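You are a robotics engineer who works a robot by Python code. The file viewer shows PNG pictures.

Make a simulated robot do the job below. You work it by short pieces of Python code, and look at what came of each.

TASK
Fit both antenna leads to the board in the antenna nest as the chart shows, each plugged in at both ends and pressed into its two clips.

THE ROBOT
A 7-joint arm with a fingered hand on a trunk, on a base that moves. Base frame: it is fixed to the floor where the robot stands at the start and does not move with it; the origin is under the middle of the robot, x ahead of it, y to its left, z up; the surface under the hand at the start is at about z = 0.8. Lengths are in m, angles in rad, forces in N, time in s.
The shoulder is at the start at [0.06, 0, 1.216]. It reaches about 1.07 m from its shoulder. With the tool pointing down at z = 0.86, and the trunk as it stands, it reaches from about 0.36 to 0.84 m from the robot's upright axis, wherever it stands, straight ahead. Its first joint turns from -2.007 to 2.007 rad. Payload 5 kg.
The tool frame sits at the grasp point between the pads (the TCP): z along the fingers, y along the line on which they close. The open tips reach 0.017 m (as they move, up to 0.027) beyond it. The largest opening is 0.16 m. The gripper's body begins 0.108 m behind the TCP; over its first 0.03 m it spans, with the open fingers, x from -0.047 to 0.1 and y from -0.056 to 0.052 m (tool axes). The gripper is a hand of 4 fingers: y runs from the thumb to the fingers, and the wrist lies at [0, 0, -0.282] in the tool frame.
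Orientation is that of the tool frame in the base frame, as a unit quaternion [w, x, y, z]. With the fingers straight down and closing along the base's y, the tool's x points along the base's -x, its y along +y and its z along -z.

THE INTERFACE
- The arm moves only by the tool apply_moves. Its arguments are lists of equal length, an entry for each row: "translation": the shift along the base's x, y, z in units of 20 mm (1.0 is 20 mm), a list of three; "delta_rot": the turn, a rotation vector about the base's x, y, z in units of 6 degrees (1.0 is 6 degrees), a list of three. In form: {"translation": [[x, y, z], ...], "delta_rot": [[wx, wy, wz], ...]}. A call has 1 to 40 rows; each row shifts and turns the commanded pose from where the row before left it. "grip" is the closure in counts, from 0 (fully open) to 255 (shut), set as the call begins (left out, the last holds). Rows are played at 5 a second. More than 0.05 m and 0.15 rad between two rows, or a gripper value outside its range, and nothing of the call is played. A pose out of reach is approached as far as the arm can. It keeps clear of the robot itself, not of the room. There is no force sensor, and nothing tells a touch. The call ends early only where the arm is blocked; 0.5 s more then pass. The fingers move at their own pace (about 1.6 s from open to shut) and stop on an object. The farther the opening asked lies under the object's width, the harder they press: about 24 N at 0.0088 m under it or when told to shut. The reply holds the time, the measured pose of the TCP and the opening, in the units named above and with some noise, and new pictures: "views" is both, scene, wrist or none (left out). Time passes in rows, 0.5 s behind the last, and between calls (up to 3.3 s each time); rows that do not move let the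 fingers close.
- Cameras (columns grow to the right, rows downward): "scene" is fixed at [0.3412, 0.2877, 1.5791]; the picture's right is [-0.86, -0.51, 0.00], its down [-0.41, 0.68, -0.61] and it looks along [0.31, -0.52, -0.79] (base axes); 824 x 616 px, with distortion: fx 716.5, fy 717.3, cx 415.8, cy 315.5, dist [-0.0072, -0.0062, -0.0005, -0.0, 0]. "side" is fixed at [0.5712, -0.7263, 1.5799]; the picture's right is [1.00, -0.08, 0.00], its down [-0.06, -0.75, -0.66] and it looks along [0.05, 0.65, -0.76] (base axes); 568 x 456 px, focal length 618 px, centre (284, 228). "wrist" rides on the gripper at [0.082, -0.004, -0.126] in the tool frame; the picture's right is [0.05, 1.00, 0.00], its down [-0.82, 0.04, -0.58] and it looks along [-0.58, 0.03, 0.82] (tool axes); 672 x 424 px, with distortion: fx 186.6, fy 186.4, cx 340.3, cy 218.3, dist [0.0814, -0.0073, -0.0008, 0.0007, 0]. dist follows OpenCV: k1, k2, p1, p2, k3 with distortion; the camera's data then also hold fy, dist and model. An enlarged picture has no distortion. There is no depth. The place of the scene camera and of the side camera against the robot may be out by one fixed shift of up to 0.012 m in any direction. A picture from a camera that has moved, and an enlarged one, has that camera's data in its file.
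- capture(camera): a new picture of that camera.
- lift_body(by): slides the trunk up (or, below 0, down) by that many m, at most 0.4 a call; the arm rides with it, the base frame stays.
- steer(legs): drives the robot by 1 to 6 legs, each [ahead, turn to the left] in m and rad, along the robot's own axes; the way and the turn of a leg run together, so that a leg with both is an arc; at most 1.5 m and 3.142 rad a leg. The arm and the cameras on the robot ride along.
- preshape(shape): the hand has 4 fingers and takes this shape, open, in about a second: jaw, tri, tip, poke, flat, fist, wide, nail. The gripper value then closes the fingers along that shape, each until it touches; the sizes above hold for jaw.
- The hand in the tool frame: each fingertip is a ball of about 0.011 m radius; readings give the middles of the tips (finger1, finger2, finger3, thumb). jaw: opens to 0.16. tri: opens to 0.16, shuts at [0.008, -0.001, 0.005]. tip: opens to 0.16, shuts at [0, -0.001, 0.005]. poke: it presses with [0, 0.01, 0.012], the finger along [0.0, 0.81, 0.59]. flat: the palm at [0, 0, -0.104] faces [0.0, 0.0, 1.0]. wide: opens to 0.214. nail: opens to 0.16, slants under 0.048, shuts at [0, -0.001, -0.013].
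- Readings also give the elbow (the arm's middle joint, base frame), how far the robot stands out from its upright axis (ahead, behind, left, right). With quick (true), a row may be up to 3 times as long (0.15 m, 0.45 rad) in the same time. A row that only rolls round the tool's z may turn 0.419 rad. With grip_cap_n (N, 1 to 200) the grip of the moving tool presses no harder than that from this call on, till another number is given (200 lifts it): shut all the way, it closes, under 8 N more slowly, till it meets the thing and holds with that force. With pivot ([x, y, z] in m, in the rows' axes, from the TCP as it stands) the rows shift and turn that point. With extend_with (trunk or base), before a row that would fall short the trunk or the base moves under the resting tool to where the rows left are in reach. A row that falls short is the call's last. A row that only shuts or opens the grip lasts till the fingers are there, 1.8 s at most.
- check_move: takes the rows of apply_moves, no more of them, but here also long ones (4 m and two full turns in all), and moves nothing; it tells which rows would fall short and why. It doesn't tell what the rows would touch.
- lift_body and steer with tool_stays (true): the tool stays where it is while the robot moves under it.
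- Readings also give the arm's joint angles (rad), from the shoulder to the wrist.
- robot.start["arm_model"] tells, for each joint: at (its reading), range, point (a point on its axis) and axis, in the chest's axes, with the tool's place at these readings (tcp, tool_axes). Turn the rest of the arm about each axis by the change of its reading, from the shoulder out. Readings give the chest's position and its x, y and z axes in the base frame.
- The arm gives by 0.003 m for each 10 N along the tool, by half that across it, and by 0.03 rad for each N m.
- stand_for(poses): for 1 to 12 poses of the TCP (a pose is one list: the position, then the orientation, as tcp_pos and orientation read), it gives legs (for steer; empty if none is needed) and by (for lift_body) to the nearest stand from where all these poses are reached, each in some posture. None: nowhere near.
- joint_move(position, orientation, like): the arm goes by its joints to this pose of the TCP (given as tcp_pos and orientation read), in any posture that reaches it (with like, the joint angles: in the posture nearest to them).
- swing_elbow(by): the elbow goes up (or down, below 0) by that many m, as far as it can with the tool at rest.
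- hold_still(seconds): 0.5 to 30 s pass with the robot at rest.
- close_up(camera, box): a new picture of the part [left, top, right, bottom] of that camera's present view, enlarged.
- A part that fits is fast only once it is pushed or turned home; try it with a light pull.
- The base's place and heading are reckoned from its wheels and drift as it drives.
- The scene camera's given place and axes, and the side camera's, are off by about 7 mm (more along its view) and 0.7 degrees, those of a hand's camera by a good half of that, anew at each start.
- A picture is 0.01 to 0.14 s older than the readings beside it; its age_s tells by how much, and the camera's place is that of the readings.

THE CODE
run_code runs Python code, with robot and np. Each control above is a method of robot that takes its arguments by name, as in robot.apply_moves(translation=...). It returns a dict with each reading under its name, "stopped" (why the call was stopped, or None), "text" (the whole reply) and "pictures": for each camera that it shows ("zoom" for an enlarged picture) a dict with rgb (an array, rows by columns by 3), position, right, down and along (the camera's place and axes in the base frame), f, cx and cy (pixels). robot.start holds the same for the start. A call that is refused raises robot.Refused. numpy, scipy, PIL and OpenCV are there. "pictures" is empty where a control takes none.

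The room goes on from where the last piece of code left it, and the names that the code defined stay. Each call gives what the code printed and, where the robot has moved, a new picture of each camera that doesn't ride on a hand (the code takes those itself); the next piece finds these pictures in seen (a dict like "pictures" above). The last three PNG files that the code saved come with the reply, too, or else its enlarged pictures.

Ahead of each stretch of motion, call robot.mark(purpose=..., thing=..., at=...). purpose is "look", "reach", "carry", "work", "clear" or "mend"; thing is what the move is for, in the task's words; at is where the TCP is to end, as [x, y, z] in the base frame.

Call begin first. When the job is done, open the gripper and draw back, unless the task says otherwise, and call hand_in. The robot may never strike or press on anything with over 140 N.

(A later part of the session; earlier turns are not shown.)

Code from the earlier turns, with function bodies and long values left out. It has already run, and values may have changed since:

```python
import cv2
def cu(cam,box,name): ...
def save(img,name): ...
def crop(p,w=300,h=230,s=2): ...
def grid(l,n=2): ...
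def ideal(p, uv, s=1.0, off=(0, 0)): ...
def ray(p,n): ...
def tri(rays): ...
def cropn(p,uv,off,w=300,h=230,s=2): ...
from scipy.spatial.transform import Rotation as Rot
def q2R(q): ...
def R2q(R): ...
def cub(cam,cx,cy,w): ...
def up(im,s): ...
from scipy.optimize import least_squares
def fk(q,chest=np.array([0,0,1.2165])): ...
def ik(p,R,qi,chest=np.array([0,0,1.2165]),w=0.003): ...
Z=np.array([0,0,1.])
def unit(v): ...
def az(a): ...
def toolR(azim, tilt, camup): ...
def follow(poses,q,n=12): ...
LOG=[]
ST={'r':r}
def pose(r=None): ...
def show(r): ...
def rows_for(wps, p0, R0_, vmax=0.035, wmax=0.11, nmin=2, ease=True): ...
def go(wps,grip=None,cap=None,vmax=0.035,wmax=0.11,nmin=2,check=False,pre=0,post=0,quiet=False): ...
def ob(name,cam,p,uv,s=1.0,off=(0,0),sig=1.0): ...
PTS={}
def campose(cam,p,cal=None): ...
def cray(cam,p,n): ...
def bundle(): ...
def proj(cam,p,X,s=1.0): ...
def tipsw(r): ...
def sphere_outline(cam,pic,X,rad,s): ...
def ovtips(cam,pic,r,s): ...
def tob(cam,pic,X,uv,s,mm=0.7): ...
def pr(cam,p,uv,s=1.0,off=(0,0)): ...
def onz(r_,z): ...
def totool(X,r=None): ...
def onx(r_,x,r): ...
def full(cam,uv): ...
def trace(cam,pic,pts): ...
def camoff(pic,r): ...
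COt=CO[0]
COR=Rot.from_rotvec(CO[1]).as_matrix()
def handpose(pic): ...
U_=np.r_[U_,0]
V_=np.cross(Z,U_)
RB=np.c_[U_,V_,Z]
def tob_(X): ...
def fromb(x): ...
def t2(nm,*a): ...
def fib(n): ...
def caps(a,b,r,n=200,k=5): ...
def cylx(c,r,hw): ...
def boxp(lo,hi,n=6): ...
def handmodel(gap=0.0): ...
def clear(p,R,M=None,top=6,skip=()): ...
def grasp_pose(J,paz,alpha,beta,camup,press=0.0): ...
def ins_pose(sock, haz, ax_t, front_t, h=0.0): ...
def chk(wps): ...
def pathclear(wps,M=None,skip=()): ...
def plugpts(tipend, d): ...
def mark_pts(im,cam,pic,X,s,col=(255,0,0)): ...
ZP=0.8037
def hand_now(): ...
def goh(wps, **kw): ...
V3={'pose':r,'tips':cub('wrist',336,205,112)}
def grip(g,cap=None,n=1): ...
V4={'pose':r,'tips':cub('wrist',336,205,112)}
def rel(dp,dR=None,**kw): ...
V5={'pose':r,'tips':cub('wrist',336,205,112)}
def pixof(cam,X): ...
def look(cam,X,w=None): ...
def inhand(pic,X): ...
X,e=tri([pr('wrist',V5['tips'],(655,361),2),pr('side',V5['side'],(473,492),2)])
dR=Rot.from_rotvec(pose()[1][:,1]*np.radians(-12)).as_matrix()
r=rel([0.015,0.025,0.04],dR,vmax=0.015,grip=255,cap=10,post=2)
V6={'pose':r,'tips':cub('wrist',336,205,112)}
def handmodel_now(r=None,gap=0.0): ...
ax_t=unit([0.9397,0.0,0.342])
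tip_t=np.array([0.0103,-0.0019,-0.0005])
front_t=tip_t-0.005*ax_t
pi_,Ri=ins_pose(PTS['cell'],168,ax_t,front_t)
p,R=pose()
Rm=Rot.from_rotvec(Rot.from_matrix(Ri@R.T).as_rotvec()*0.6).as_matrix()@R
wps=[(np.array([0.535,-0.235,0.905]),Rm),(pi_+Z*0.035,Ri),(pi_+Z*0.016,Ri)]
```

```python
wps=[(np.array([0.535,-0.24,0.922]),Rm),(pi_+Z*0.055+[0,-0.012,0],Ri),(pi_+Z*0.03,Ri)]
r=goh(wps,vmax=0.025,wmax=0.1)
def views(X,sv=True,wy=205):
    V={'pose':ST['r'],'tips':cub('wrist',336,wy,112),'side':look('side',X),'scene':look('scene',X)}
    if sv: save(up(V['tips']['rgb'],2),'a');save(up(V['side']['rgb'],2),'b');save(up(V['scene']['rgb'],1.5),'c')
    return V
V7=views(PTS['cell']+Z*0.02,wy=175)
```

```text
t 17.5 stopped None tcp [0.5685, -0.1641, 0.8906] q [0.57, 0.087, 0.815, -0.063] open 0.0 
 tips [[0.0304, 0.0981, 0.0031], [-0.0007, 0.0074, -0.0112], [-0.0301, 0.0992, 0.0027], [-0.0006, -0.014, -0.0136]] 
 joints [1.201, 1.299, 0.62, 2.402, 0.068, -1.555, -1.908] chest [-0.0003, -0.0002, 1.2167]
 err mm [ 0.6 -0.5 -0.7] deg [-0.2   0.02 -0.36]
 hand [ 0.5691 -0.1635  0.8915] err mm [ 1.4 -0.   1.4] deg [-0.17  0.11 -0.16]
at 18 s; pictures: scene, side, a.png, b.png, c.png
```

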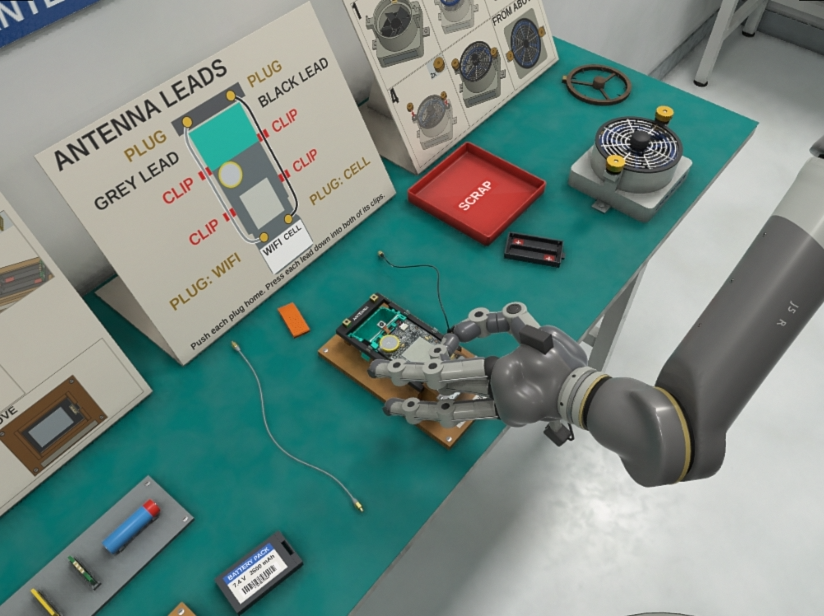

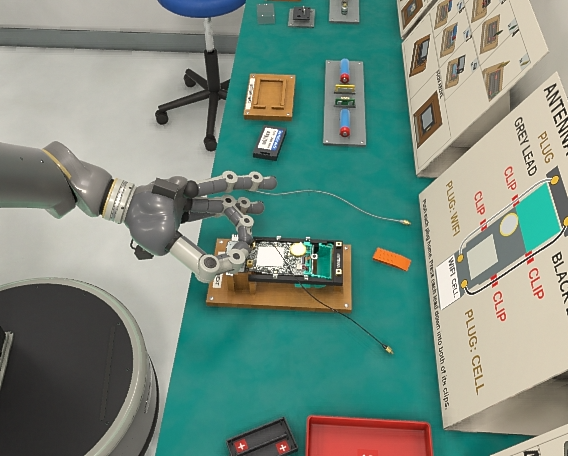

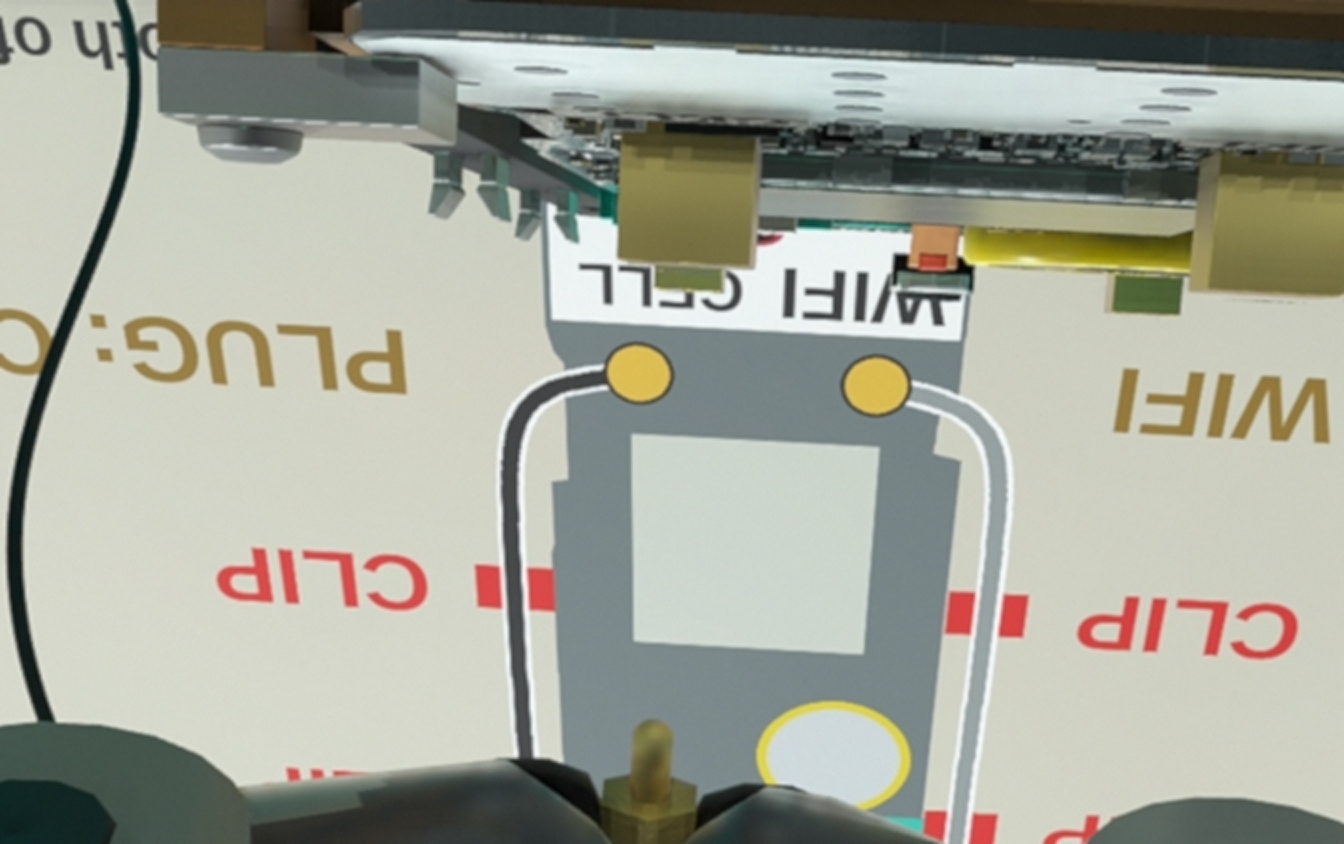

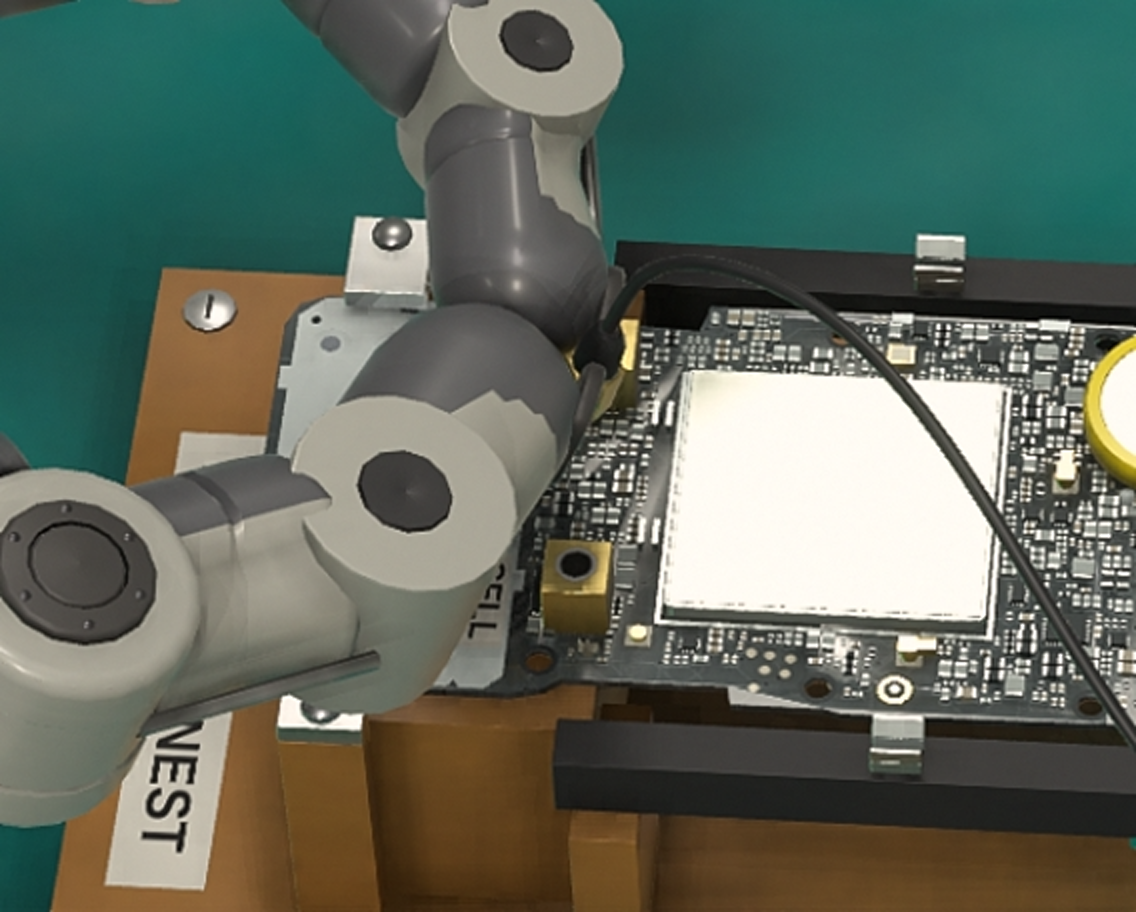

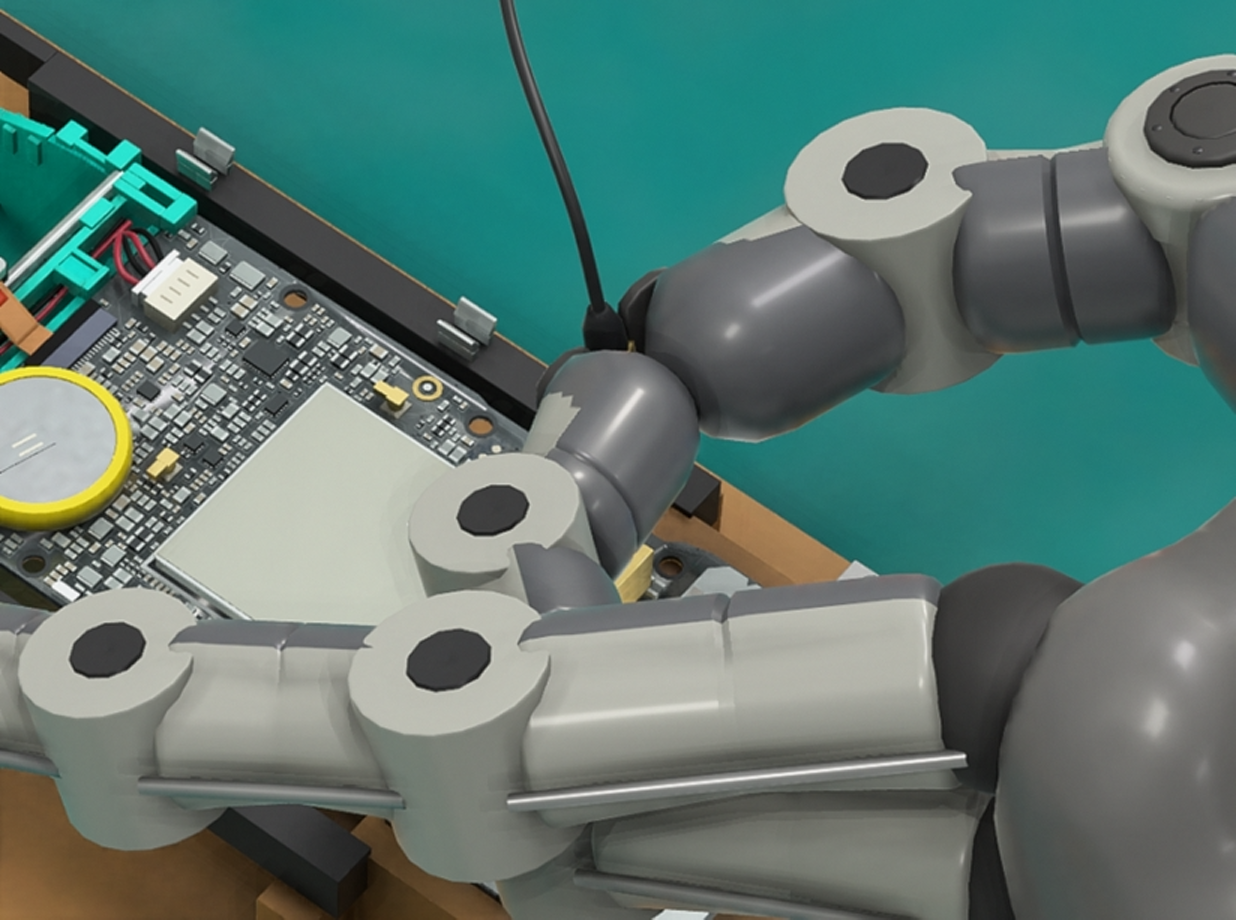

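```python
V7['t2']=cub('wrist',336,205,112)
boot,e=tri([pr('side',V7['side'],(608,327),2),pr('scene',V7['scene'],(600,308),1.5)]);print('boot',boot,e,'rel cell',(boot-PTS['cell'])*1000,'inhand',inhand(V7['tips'],boot))
for nm,a,b in (('thDIP',(406,491),(884,171)),('fDIP',(537,41),(493,510))):
    X,e=tri([pr('side',V7['side'],a,2),pr('scene',V7['scene'],b,1.5)]);print(nm,inhand(V7['tips'],X),e)
o,d=pr('wrist',V7['tips'],(652,722),2)
for t in np.arange(0.140,0.150,0.001):
    X=o+d*t;print(t,((X-PTS['cell'])*1000).round(1),np.linalg.norm(X-boot).round(4),inhand(V7['tips'],X))
im=up(V7['tips']['rgb'],2).copy()
def cubecorners(n): c=PTS[n];return np.array([c+RB@[a*.00375,b*.00375,0] for a in(-1,1) for b in(-1,1)])
mark_pts(im,'wrist',V7['tips'],np.vstack([cubecorners(n) for n in('cell','wifi','antB','antG')]),2);save(im,'a')
c=V7['t2']['rgb'][150:300,250:410];save(up(cv2.convertScaleAbs(c,alpha=1.6),6),'b')
```

```text
boot [ 0.5688 -0.1668  0.9013] [0.00011256403089377104, 0.00011256403089387034] rel cell [ 5.368  -2.2993 45.706 ] inhand [-0.0094 -0.0034 -0.0032]
thDIP [-0.0133 -0.0375 -0.0217] [7.890464023125958e-05, 7.890464023107268e-05]
fDIP [-0.0112  0.032  -0.0188] [0.00013983360841676785, 0.00013983360841659736]
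0.14 [-2.1  0.3 25.9] 0.0213 [ 0.0119 -0.0023 -0.0037]
0.14100000000000001 [-1.1  0.1 26.1] 0.0208 [ 0.0114 -0.0023 -0.0028]
0.14200000000000002 [-0.2 -0.1 26.2] 0.0204 [ 0.0109 -0.0024 -0.002 ]
0.14300000000000002 [ 0.8 -0.3 26.4] 0.0199 [ 0.0104 -0.0024 -0.0011]
0.14400000000000002 [ 1.8 -0.5 26.6] 0.0196 [ 0.0099 -0.0024 -0.0002]
0.14500000000000002 [ 2.7 -0.7 26.7] 0.0192 [ 0.0094 -0.0024  0.0006]
0.14600000000000002 [ 3.7 -0.9 26.9] 0.0189 [ 0.0089 -0.0024  0.0015]
0.14700000000000002 [ 4.7 -1.2 27.1] 0.0187 [ 0.0084 -0.0024  0.0024]
0.14800000000000002 [ 5.6 -1.4 27.3] 0.0185 [ 0.0079 -0.0024  0.0032]
0.14900000000000002 [ 6.6 -1.6 27.4] 0.0183 [ 0.0074 -0.0024  0.0041]
at 18 s; pictures: a.png, b.png
```

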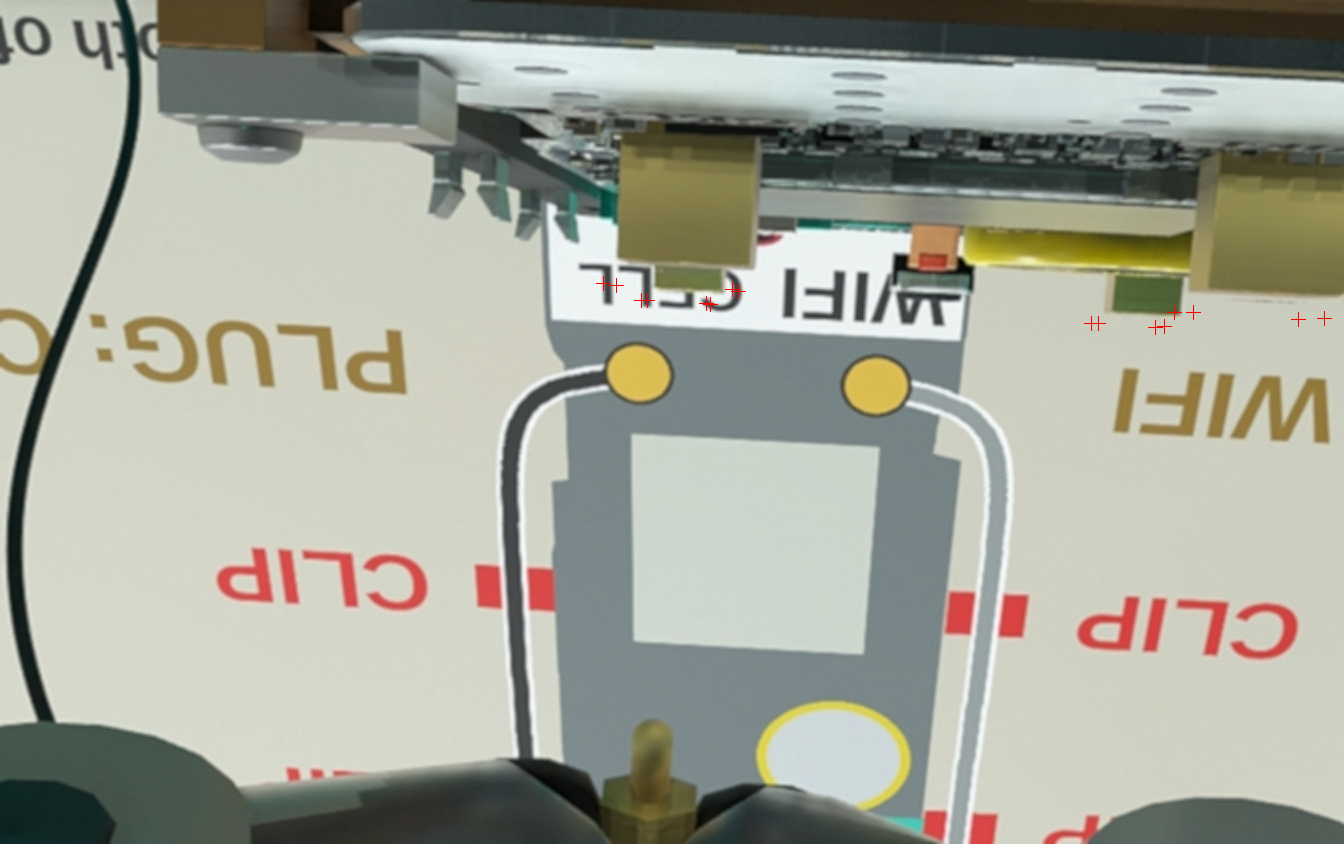

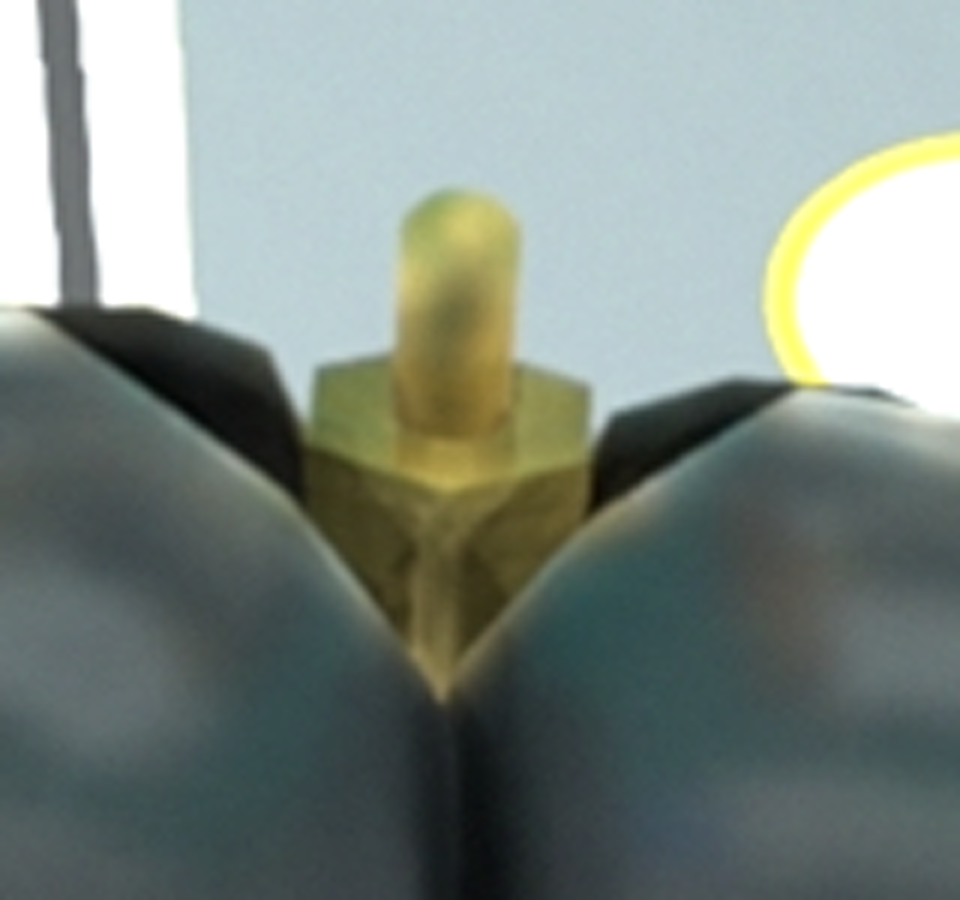

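```python
def refine(pic,pairs,s=2,rot=0.002):
    o,R=campose('wrist',pic);X=np.array([a for a,b in pairs]);m=np.array([ideal(pic,b,s) for a,b in pairs])
    def f(x):
        v=(X-o-x[:3])@(R@Rot.from_rotvec(x[3:]).as_matrix())
        return np.r_[((v[:,:2]/v[:,2:]-m)*v[:,2:]/0.0002).ravel(),x[:3]/0.001,x[3:]/rot]
    s_=least_squares(f,np.zeros(6),x_scale=0.001);print('refine',(s_.x*1000).round(2),'res',s_.fun[:-6].round(1))
    q=dict(pic);Rn=np.c_[pic['right'],pic['down'],pic['along']]@Rot.from_rotvec(s_.x[3:]).as_matrix()
    q['position']=pic['position']+s_.x[:3];q['right'],q['down'],q['along']=Rn.T;return q
def cc(n,a,b,dz=0): return PTS[n]+RB@[a*.00375,b*.00375,dz]
pic=refine(V7['tips'],[(cc('cell',-1,-1),(617,259)),(cc('cell',-1,1),(753,266)),(cc('wifi',-1,-1),(1209,290)),(cc('antB',-1,-1),(655,289)),(cc('antB',-1,1),(723,292)),(cc('antG',-1,-1),(1113,312)),(cc('antG',-1,1),(1181,315))])
o,d=pr('wrist',pic,(652,724),2)
for t in np.arange(0.141,0.148,0.001):
    X=o+d*t;a=unit(X-boot);print(round(t,3),((X-PTS['cell'])*1000).round(1),np.linalg.norm(X-boot).round(4),inhand(pic,X),'face angle',np.degrees(np.arcsin(-a@d)).round(1))
print(inhand(pic,boot))
```

```text
refine [-0.06 -0.37  1.25  0.03 -4.38 -1.19] res [ 1.3  0.4 -0.7  0.3  1.  -0.2  0.2 -0.3 -1.2 -0.1  0.1 -0.1 -0.7  0.2]
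0.141 [-1.3 -0.9 27.5] 0.0195 [ 0.0113 -0.0023 -0.0029] face angle 30.4
0.142 [-0.4 -1.1 27.6] 0.019 [ 0.0108 -0.0023 -0.002 ] face angle 27.8
0.143 [ 0.6 -1.3 27.8] 0.0186 [ 0.0103 -0.0023 -0.0012] face angle 25.1
0.144 [ 1.6 -1.5 28. ] 0.0182 [ 0.0098 -0.0023 -0.0003] face angle 22.3
0.145 [ 2.5 -1.7 28.1] 0.0178 [ 0.0093 -0.0023  0.0006] face angle 19.3
0.146 [ 3.5 -2.  28.3] 0.0175 [ 0.0088 -0.0024  0.0014] face angle 16.2
0.147 [ 4.5 -2.2 28.5] 0.0172 [ 0.0083 -0.0024  0.0023] face angle 13.0
0.148 [ 5.4 -2.4 28.7] 0.017 [ 0.0078 -0.0024  0.0032] face angle 9.7
[-0.0082 -0.0023 -0.0027]
at 18 s; pictures: none, as the robot has not moved
```

```python
ph,Rh=handpose(pic);tipw=o+d*0.1434
tip_t=(tipw-ph)@Rh;ax_t=unit((tipw-boot)@Rh);print(tip_t,ax_t)
def move_tool(ph,Rh,wps,**kw):
    # relative move: the hand now truly at (ph,Rh) goes through the true poses wps
    p,R=pose();return go([(w[0]-ph+p,w[1]@Rh.T@R) for w in wps],**kw)
for ah in (14,12,10):
  for hz in (168,175):
    a2=unit([np.cos(np.radians(ah)),0,np.sin(np.radians(ah))])
    pi_,Ri=ins_pose(PTS['cell'],hz,a2,tip_t-0.005*ax_t);pi_=pi_+0
    M=handmodel_now();M={k:v+[0,-0.0015,0] if k[0] in 'ft' else v for k,v in M.items()}
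    print(ah,hz,clear(pi_,Ri,M,top=7))
```

```text
[ 0.0101 -0.0023 -0.0008] [ 0.9945 -0.0002  0.105 ]
14 168 [(0.9, 'tdip', 'clampB'), (1.2, 'ttip', 'cell'), (1.4, 'tnail', 'cell'), (1.6, 'fdip', 'board'), (1.8, 'fnail', 'cell'), (2.2, 'ftip', 'cell'), (11.3, 'park1', 'clampG')]
14 175 [(0.5, 'fdip', 'clampG'), (1.4, 'tnail', 'cell'), (1.4, 'ttip', 'cell'), (1.6, 'tdip', 'clampB'), (1.8, 'fnail', 'cell'), (2.2, 'ftip', 'cell'), (11.3, 'park1', 'clampG')]
12 168 [(0.2, 'tdip', 'clampB'), (0.9, 'ttip', 'clampB'), (1.1, 'fdip', 'clampG'), (1.4, 'tnail', 'cell'), (1.8, 'fnail', 'cell'), (2.1, 'ftip', 'cell'), (11.0, 'park1', 'clampG')]
12 175 [(0.3, 'fdip', 'clampG'), (0.8, 'tdip', 'clampB'), (1.3, 'ttip', 'cell'), (1.4, 'tnail', 'cell'), (1.8, 'fnail', 'cell'), (2.2, 'ftip', 'cell'), (11.0, 'park1', 'clampG')]
10 168 [(-0.4, 'tdip', 'clampB'), (0.5, 'fdip', 'clampG'), (0.5, 'ttip', 'clampB'), (1.4, 'tnail', 'cell'), (1.8, 'fnail', 'cell'), (2.0, 'ftip', 'cell'), (10.7, 'park1', 'clampG')]
10 175 [(-0.4, 'fdip', 'clampG'), (-0.1, 'tdip', 'clampB'), (1.2, 'ttip', 'cell'), (1.4, 'tnail', 'cell'), (1.8, 'fnail', 'cell'), (2.2, 'ftip', 'cell'), (10.7, 'park1', 'clampG')]
at 18 s; pictures: none, as the robot has not moved
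```

```python
a2=unit([np.cos(np.radians(14)),0,np.sin(np.radians(14))])
_,Ri=ins_pose(PTS['cell'],171,a2,tip_t)
ptar=PTS['cell']+Z*0.003-0.0003*U_-Ri@tip_t
r=move_tool(ph,Rh,[(ptar+Z*0.008,Ri),(ptar,Ri)],vmax=0.007,wmax=0.04)
V8=views(PTS['cell']+Z*0.01,wy=195)
```

```text
t 19.5 stopped None tcp [0.5662, -0.1631, 0.8656] q [0.614, 0.061, 0.786, -0.043] open 0.0 
 tips [[0.0301, 0.1015, 0.0009], [-0.0007, 0.0074, -0.0112], [-0.0303, 0.1024, 0.001], [-0.0006, -0.014, -0.0136]] 
 joints [1.203, 1.41, 0.515, 2.313, -0.152, -1.616, -1.838] chest [-0.0003, -0.0004, 1.2167]
 err mm [ 0.1 -0.8 -0.5] deg [0.45 0.02 0.38]
at 20 s; pictures: scene, side, a.png, b.png, c.png
```

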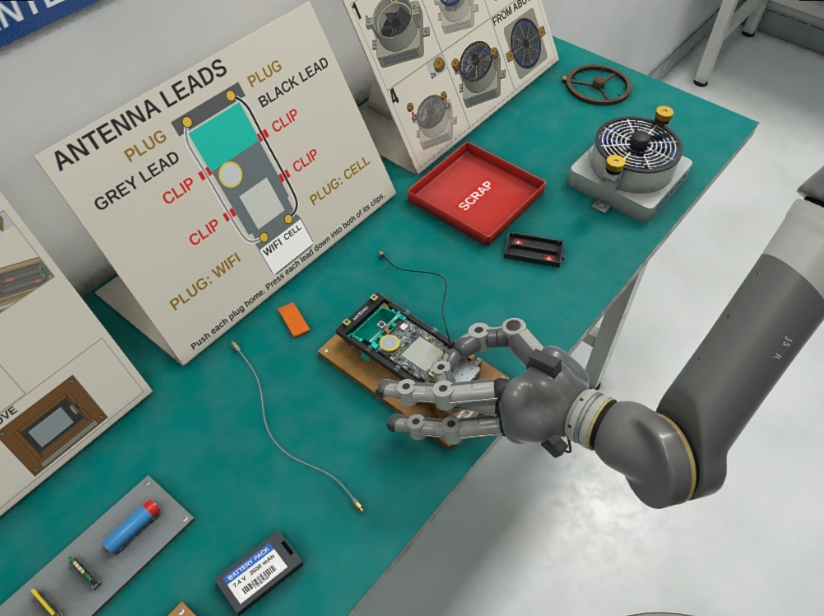

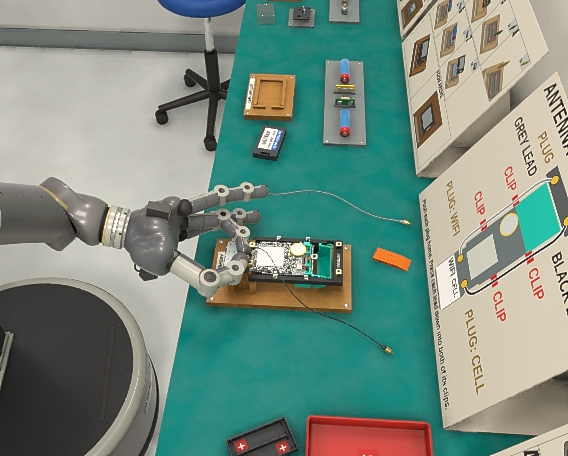

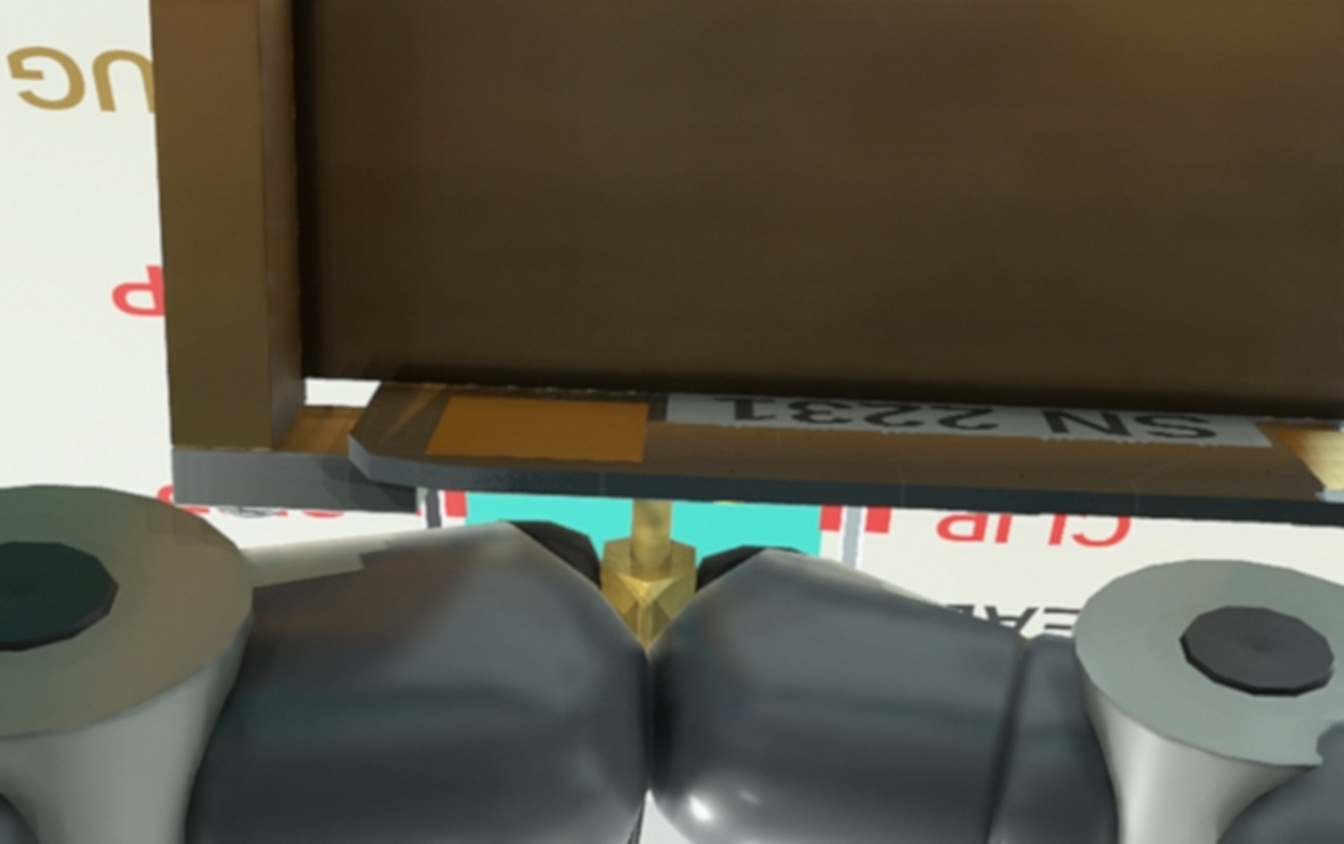

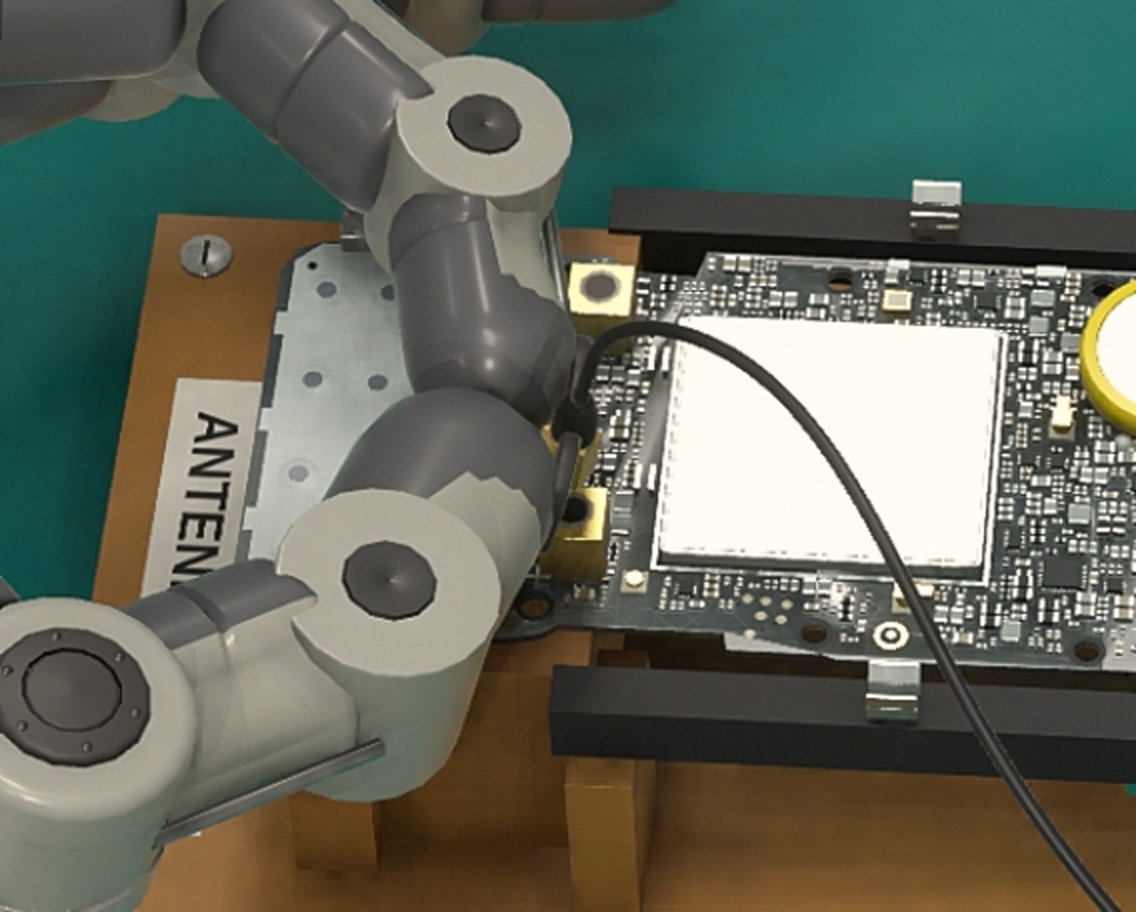

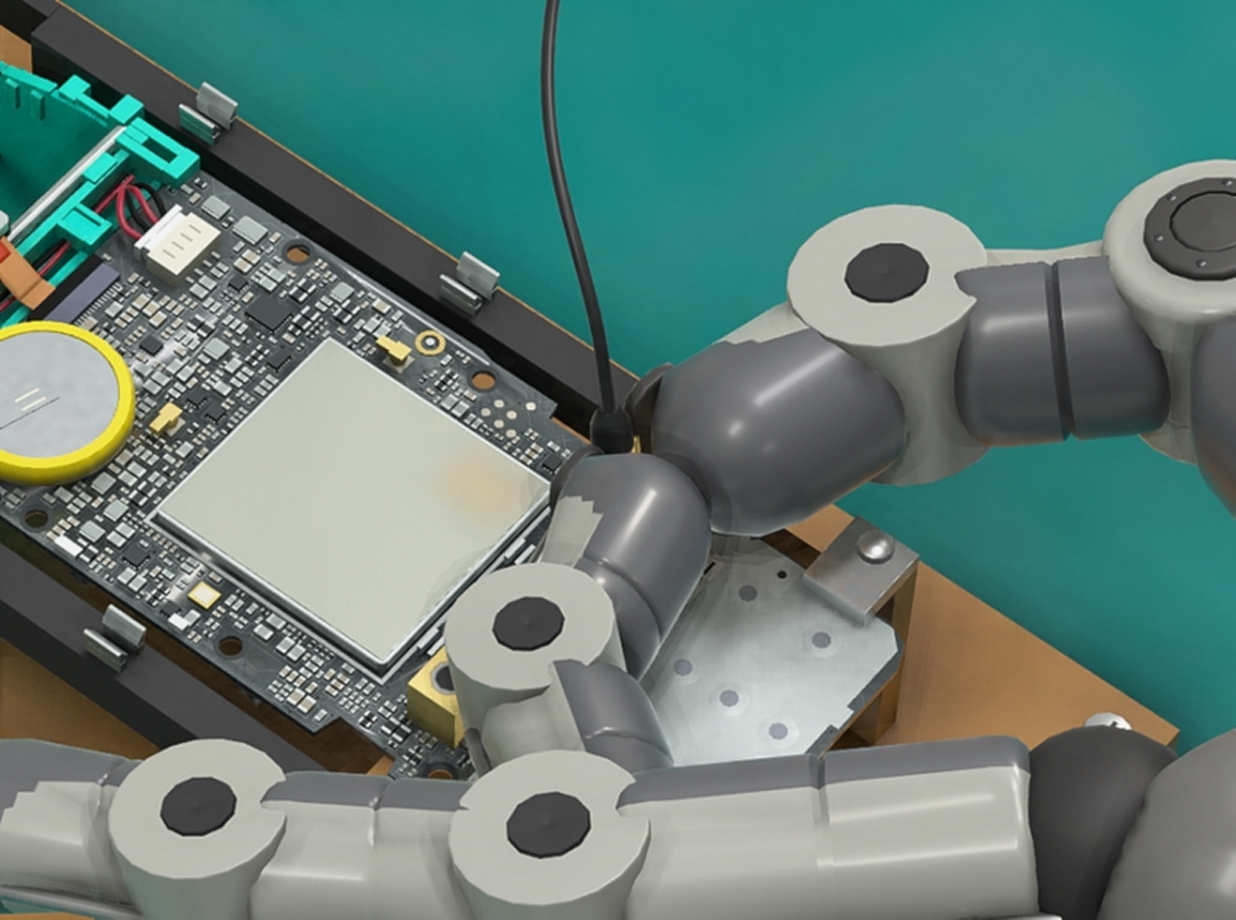

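```python
def st(V,a,b): 
    X,e=tri([pr('side',V['side'],a,2),pr('scene',V['scene'],b,1.5)]);
    if max(e)>0.0004: print('  ray miss',e)
    return X
c7=np.array([st(V7,(406,491),(884,171)),st(V7,(537,41),(493,510))]);c8=np.array([st(V8,(389,580),(887,273)),st(V8,(484,123),(528,623))])
R7=handpose(pic)[1];R8=handpose(V8['tips'])[1]@handpose(V7['tips'])[1].T@R7
tip8=c8.mean(0)+R8@R7.T@(tipw-c7.mean(0));boot8p=c8.mean(0)+R8@R7.T@(boot-c7.mean(0));boot8=st(V8,(581,401),(608,411))
f_=lambda X,n='cell':((X-PTS[n])@RB*1000).round(2)
print('tip',f_(tip8),'boot pred',f_(boot8p),'boot',f_(boot8))
def zoomat(cam,pic,X,half=70,s=6,marks=None,gain=1.0):
    u=proj(cam,pic,X)[0];x0,y0=int(u[0])-half,int(u[1])-half
    im=cv2.getRectSubPix(pic['rgb'],(2*half,2*half),(x0+half-0.5,y0+half-0.5));im=up(cv2.convertScaleAbs(im,alpha=gain),s)
    if marks is not None:
        for m in proj(cam,pic,marks): cv2.drawMarker(im,(int((m[0]-x0+.5)*s),int((m[1]-y0+.5)*s)),(255,0,0),cv2.MARKER_CROSS,12,1)
    return im
mk=np.array([tip8,boot8,PTS['cell']])
save(np.hstack([zoomat('side',V8['side'],tip8+Z*0.005,60,7,mk,1.5),zoomat('wrist',V8['tips'],tip8+Z*0.005,60,7,None,1.3)]),'a')
```

```text
tip [-1.13  0.65  2.68] boot pred [ 1.41  0.47 20.89] boot [ 1.75  0.49 19.78]
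at 20 s; pictures: a.png
```

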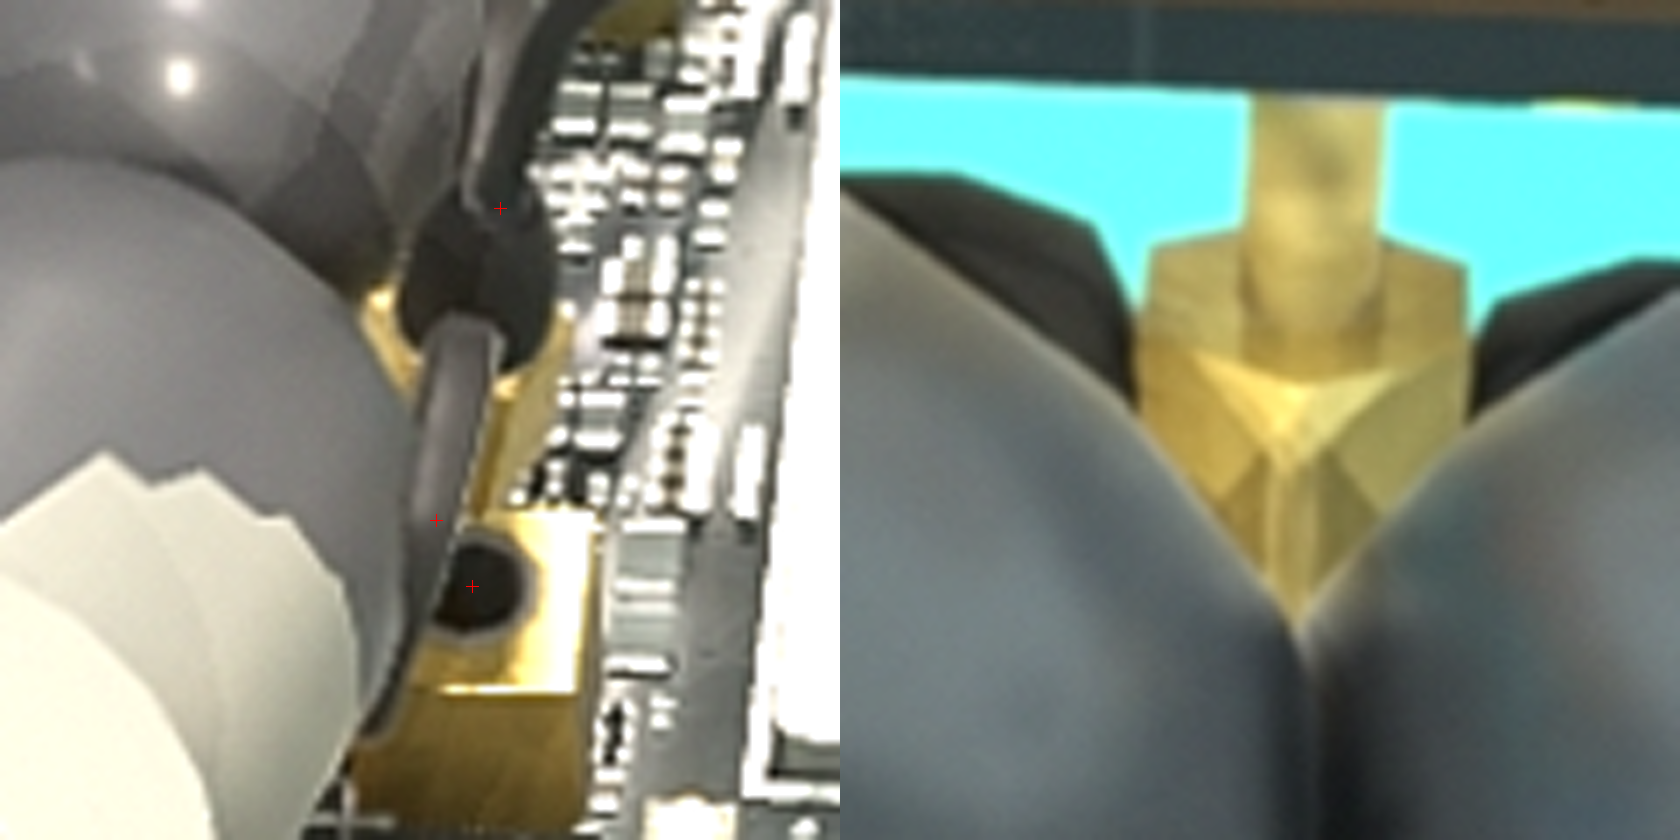

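```python
def plugwire(tip,a,vdir):
    a=unit(a);b=unit(vdir-a*(a@vdir));c=np.cross(a,b);L=[]
    def ring(s,r,n): t=np.arange(n+1)*2*np.pi/n;return tip-a*s+r*(np.outer(np.cos(t),b)+np.outer(np.sin(t),c))
    h1,h2=ring(.005,.00375,6),ring(.012,.00375,6);L+=[h1,h2]+[np.array([x,y]) for x,y in zip(h1,h2)]
    L+=[ring(.0005,.0014,16),ring(.005,.0014,16),ring(.0155,.0029,16),ring(.019,.0015,16),np.array([tip,tip-a*.019])]
    return L
def zoomw(cam,pic,X,L=(),half=60,s=7,gain=1.0,marks=None):
    u=proj(cam,pic,X)[0];x0,y0=int(u[0])-half,int(u[1])-half
    im=zoomat(cam,pic,X,half,s,marks,gain).copy()
    for l in L:
        m=(proj(cam,pic,l)-[x0,y0]+.5)*s-.5;cv2.polylines(im,[(m*8).round().astype(np.int32)],False,(255,0,255),1,cv2.LINE_AA,3)
    return im
a8=R8@R7.T@unit(tipw-boot);L=plugwire(tip8,a8,R8[:,2]);X=tip8+Z*0.008
p8=dict(V8['tips']);ph8=c8.mean(0)+R8@R7.T@(handpose(pic)[0]-c7.mean(0));Rc=R8@COR;p8['position']=ph8+R8@COt;p8['right'],p8['down'],p8['along']=Rc.T
print('wrist pose vs reading',(p8['position']-V8['tips']['position'])*1000)
save(np.vstack([np.hstack([zoomw('side',V8['side'],X,(),45,7,1.5),zoomw('scene',V8['scene'],X,(),45,7,1.8),zoomw('wrist',p8,X,(),45,7,1.3)]),np.hstack([zoomw('side',V8['side'],X,L,45,7,1.5),zoomw('scene',V8['scene'],X,L,45,7,1.8),zoomw('wrist',p8,X,L,45,7,1.3)])]),'a')
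```

```text
wrist pose vs reading [ 0.7978 -0.1692  2.5481]
at 20 s; pictures: a.png
```

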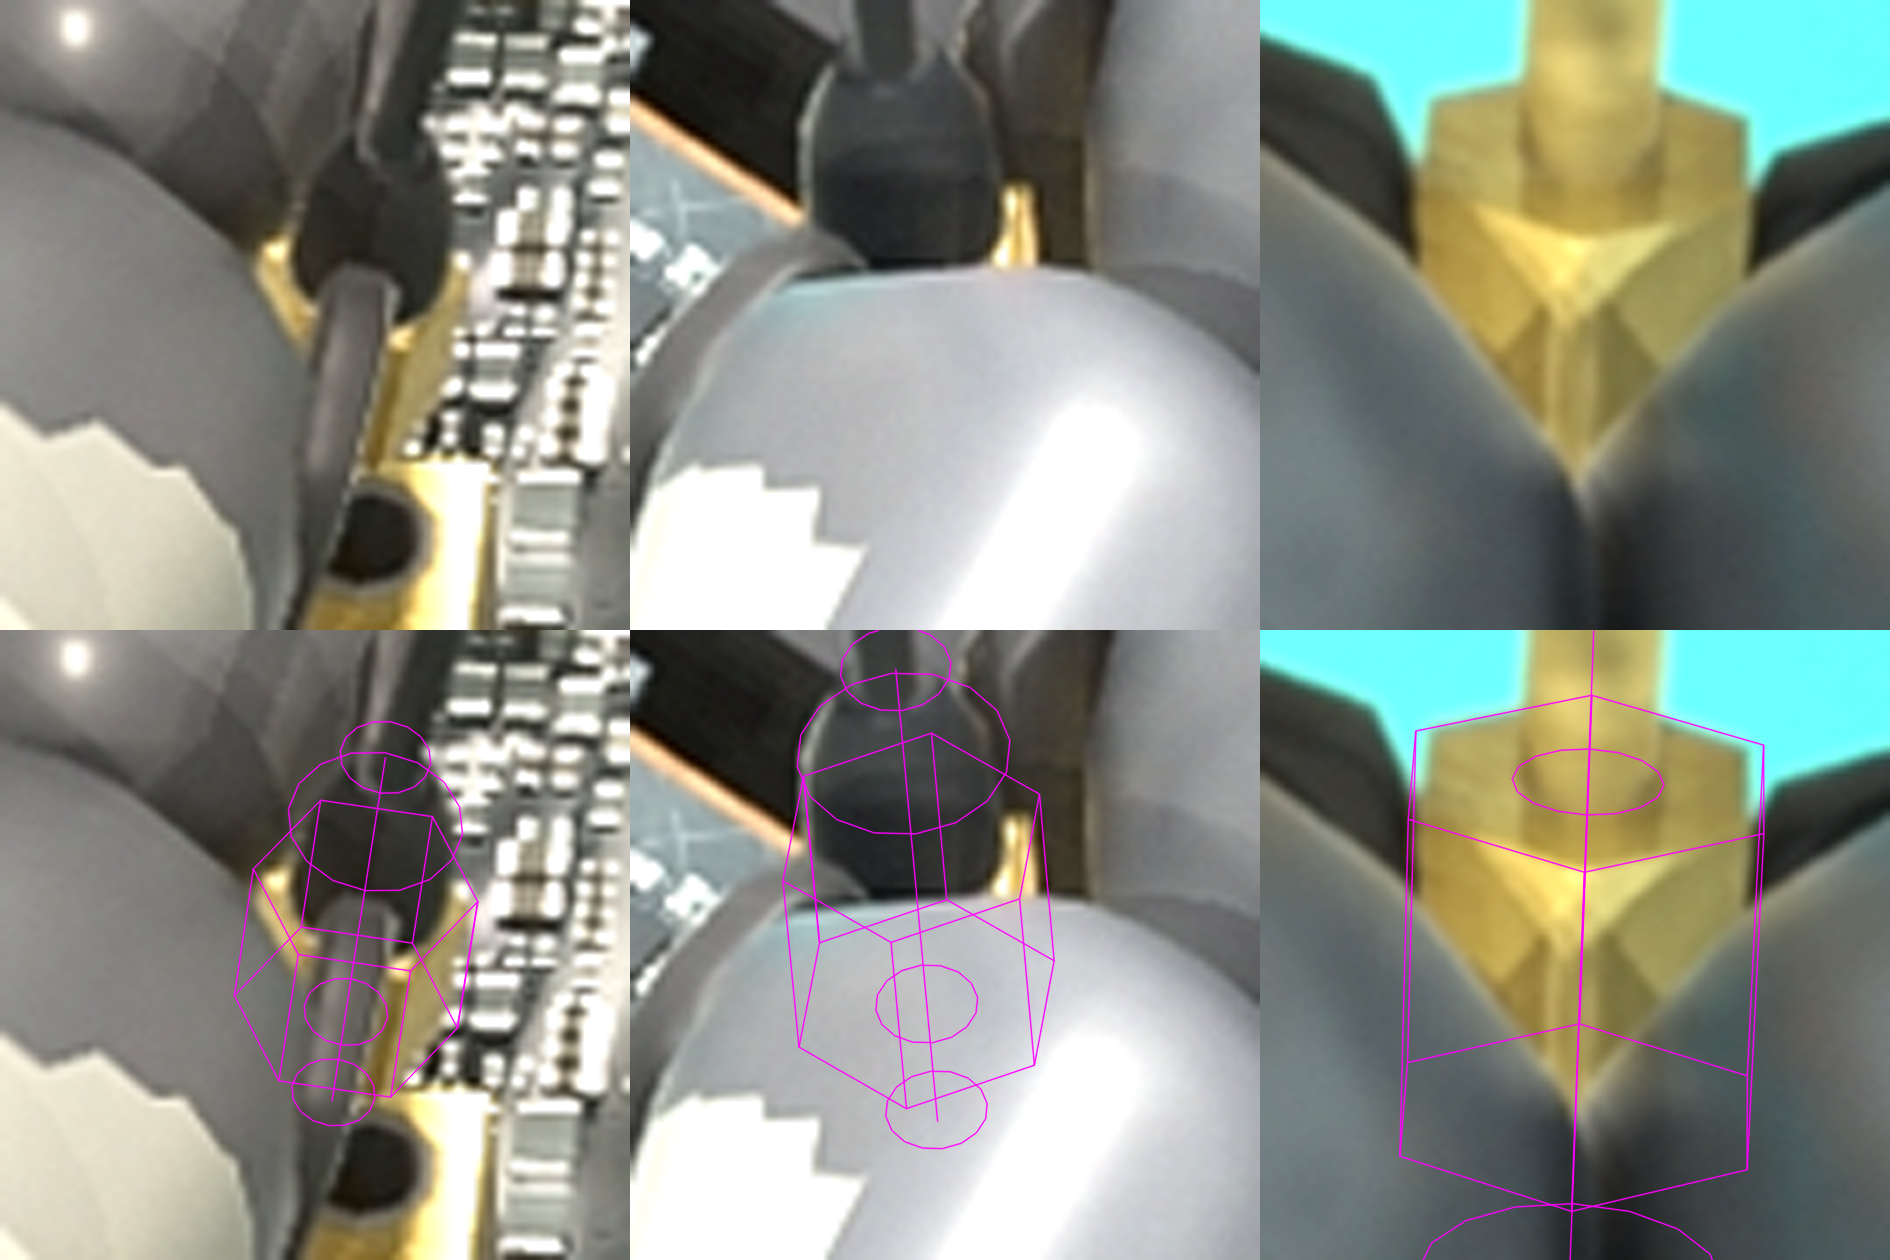

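```python
def steps(ds,**kw):
    T=[(np.array(d)/0.02).tolist() for d in ds]
    r=robot.apply_moves(translation=T,delta_rot=[[0,0,0]]*len(T),**kw);p0=pose()[0];ST['r']=r;LOG.append(r);show(r)
    print(' moved',((pose()[0]-p0)*1000).round(1),'asked',(np.sum(ds,0)*1000).round(1));return r
robot.mark(purpose='work',thing='push the black lead plug into the CELL socket',at=(pose()[0]-Z*0.008).round(4).tolist())
r=steps([0.0009*U_-0.0006*V_-Z*0.0007,-Z*0.0015,-Z*0.0015])
V9=views(PTS['cell']+Z*0.01,wy=195)
```

```text
t 20.7 stopped None tcp [0.566, -0.1623, 0.8625] q [0.613, 0.062, 0.786, -0.044] open 0.0 
 tips [[0.0301, 0.1015, 0.0009], [-0.0007, 0.0074, -0.0112], [-0.0303, 0.1024, 0.001], [-0.0006, -0.014, -0.0136]] 
 joints [1.201, 1.415, 0.511, 2.304, -0.155, -1.616, -1.834] chest [-0.0003, -0.0003, 1.2167]
 moved [-0.2  0.8 -3.1] asked [ 0.8 -0.7 -3.7]
at 21 s; pictures: scene, side, a.png, b.png, c.png
```

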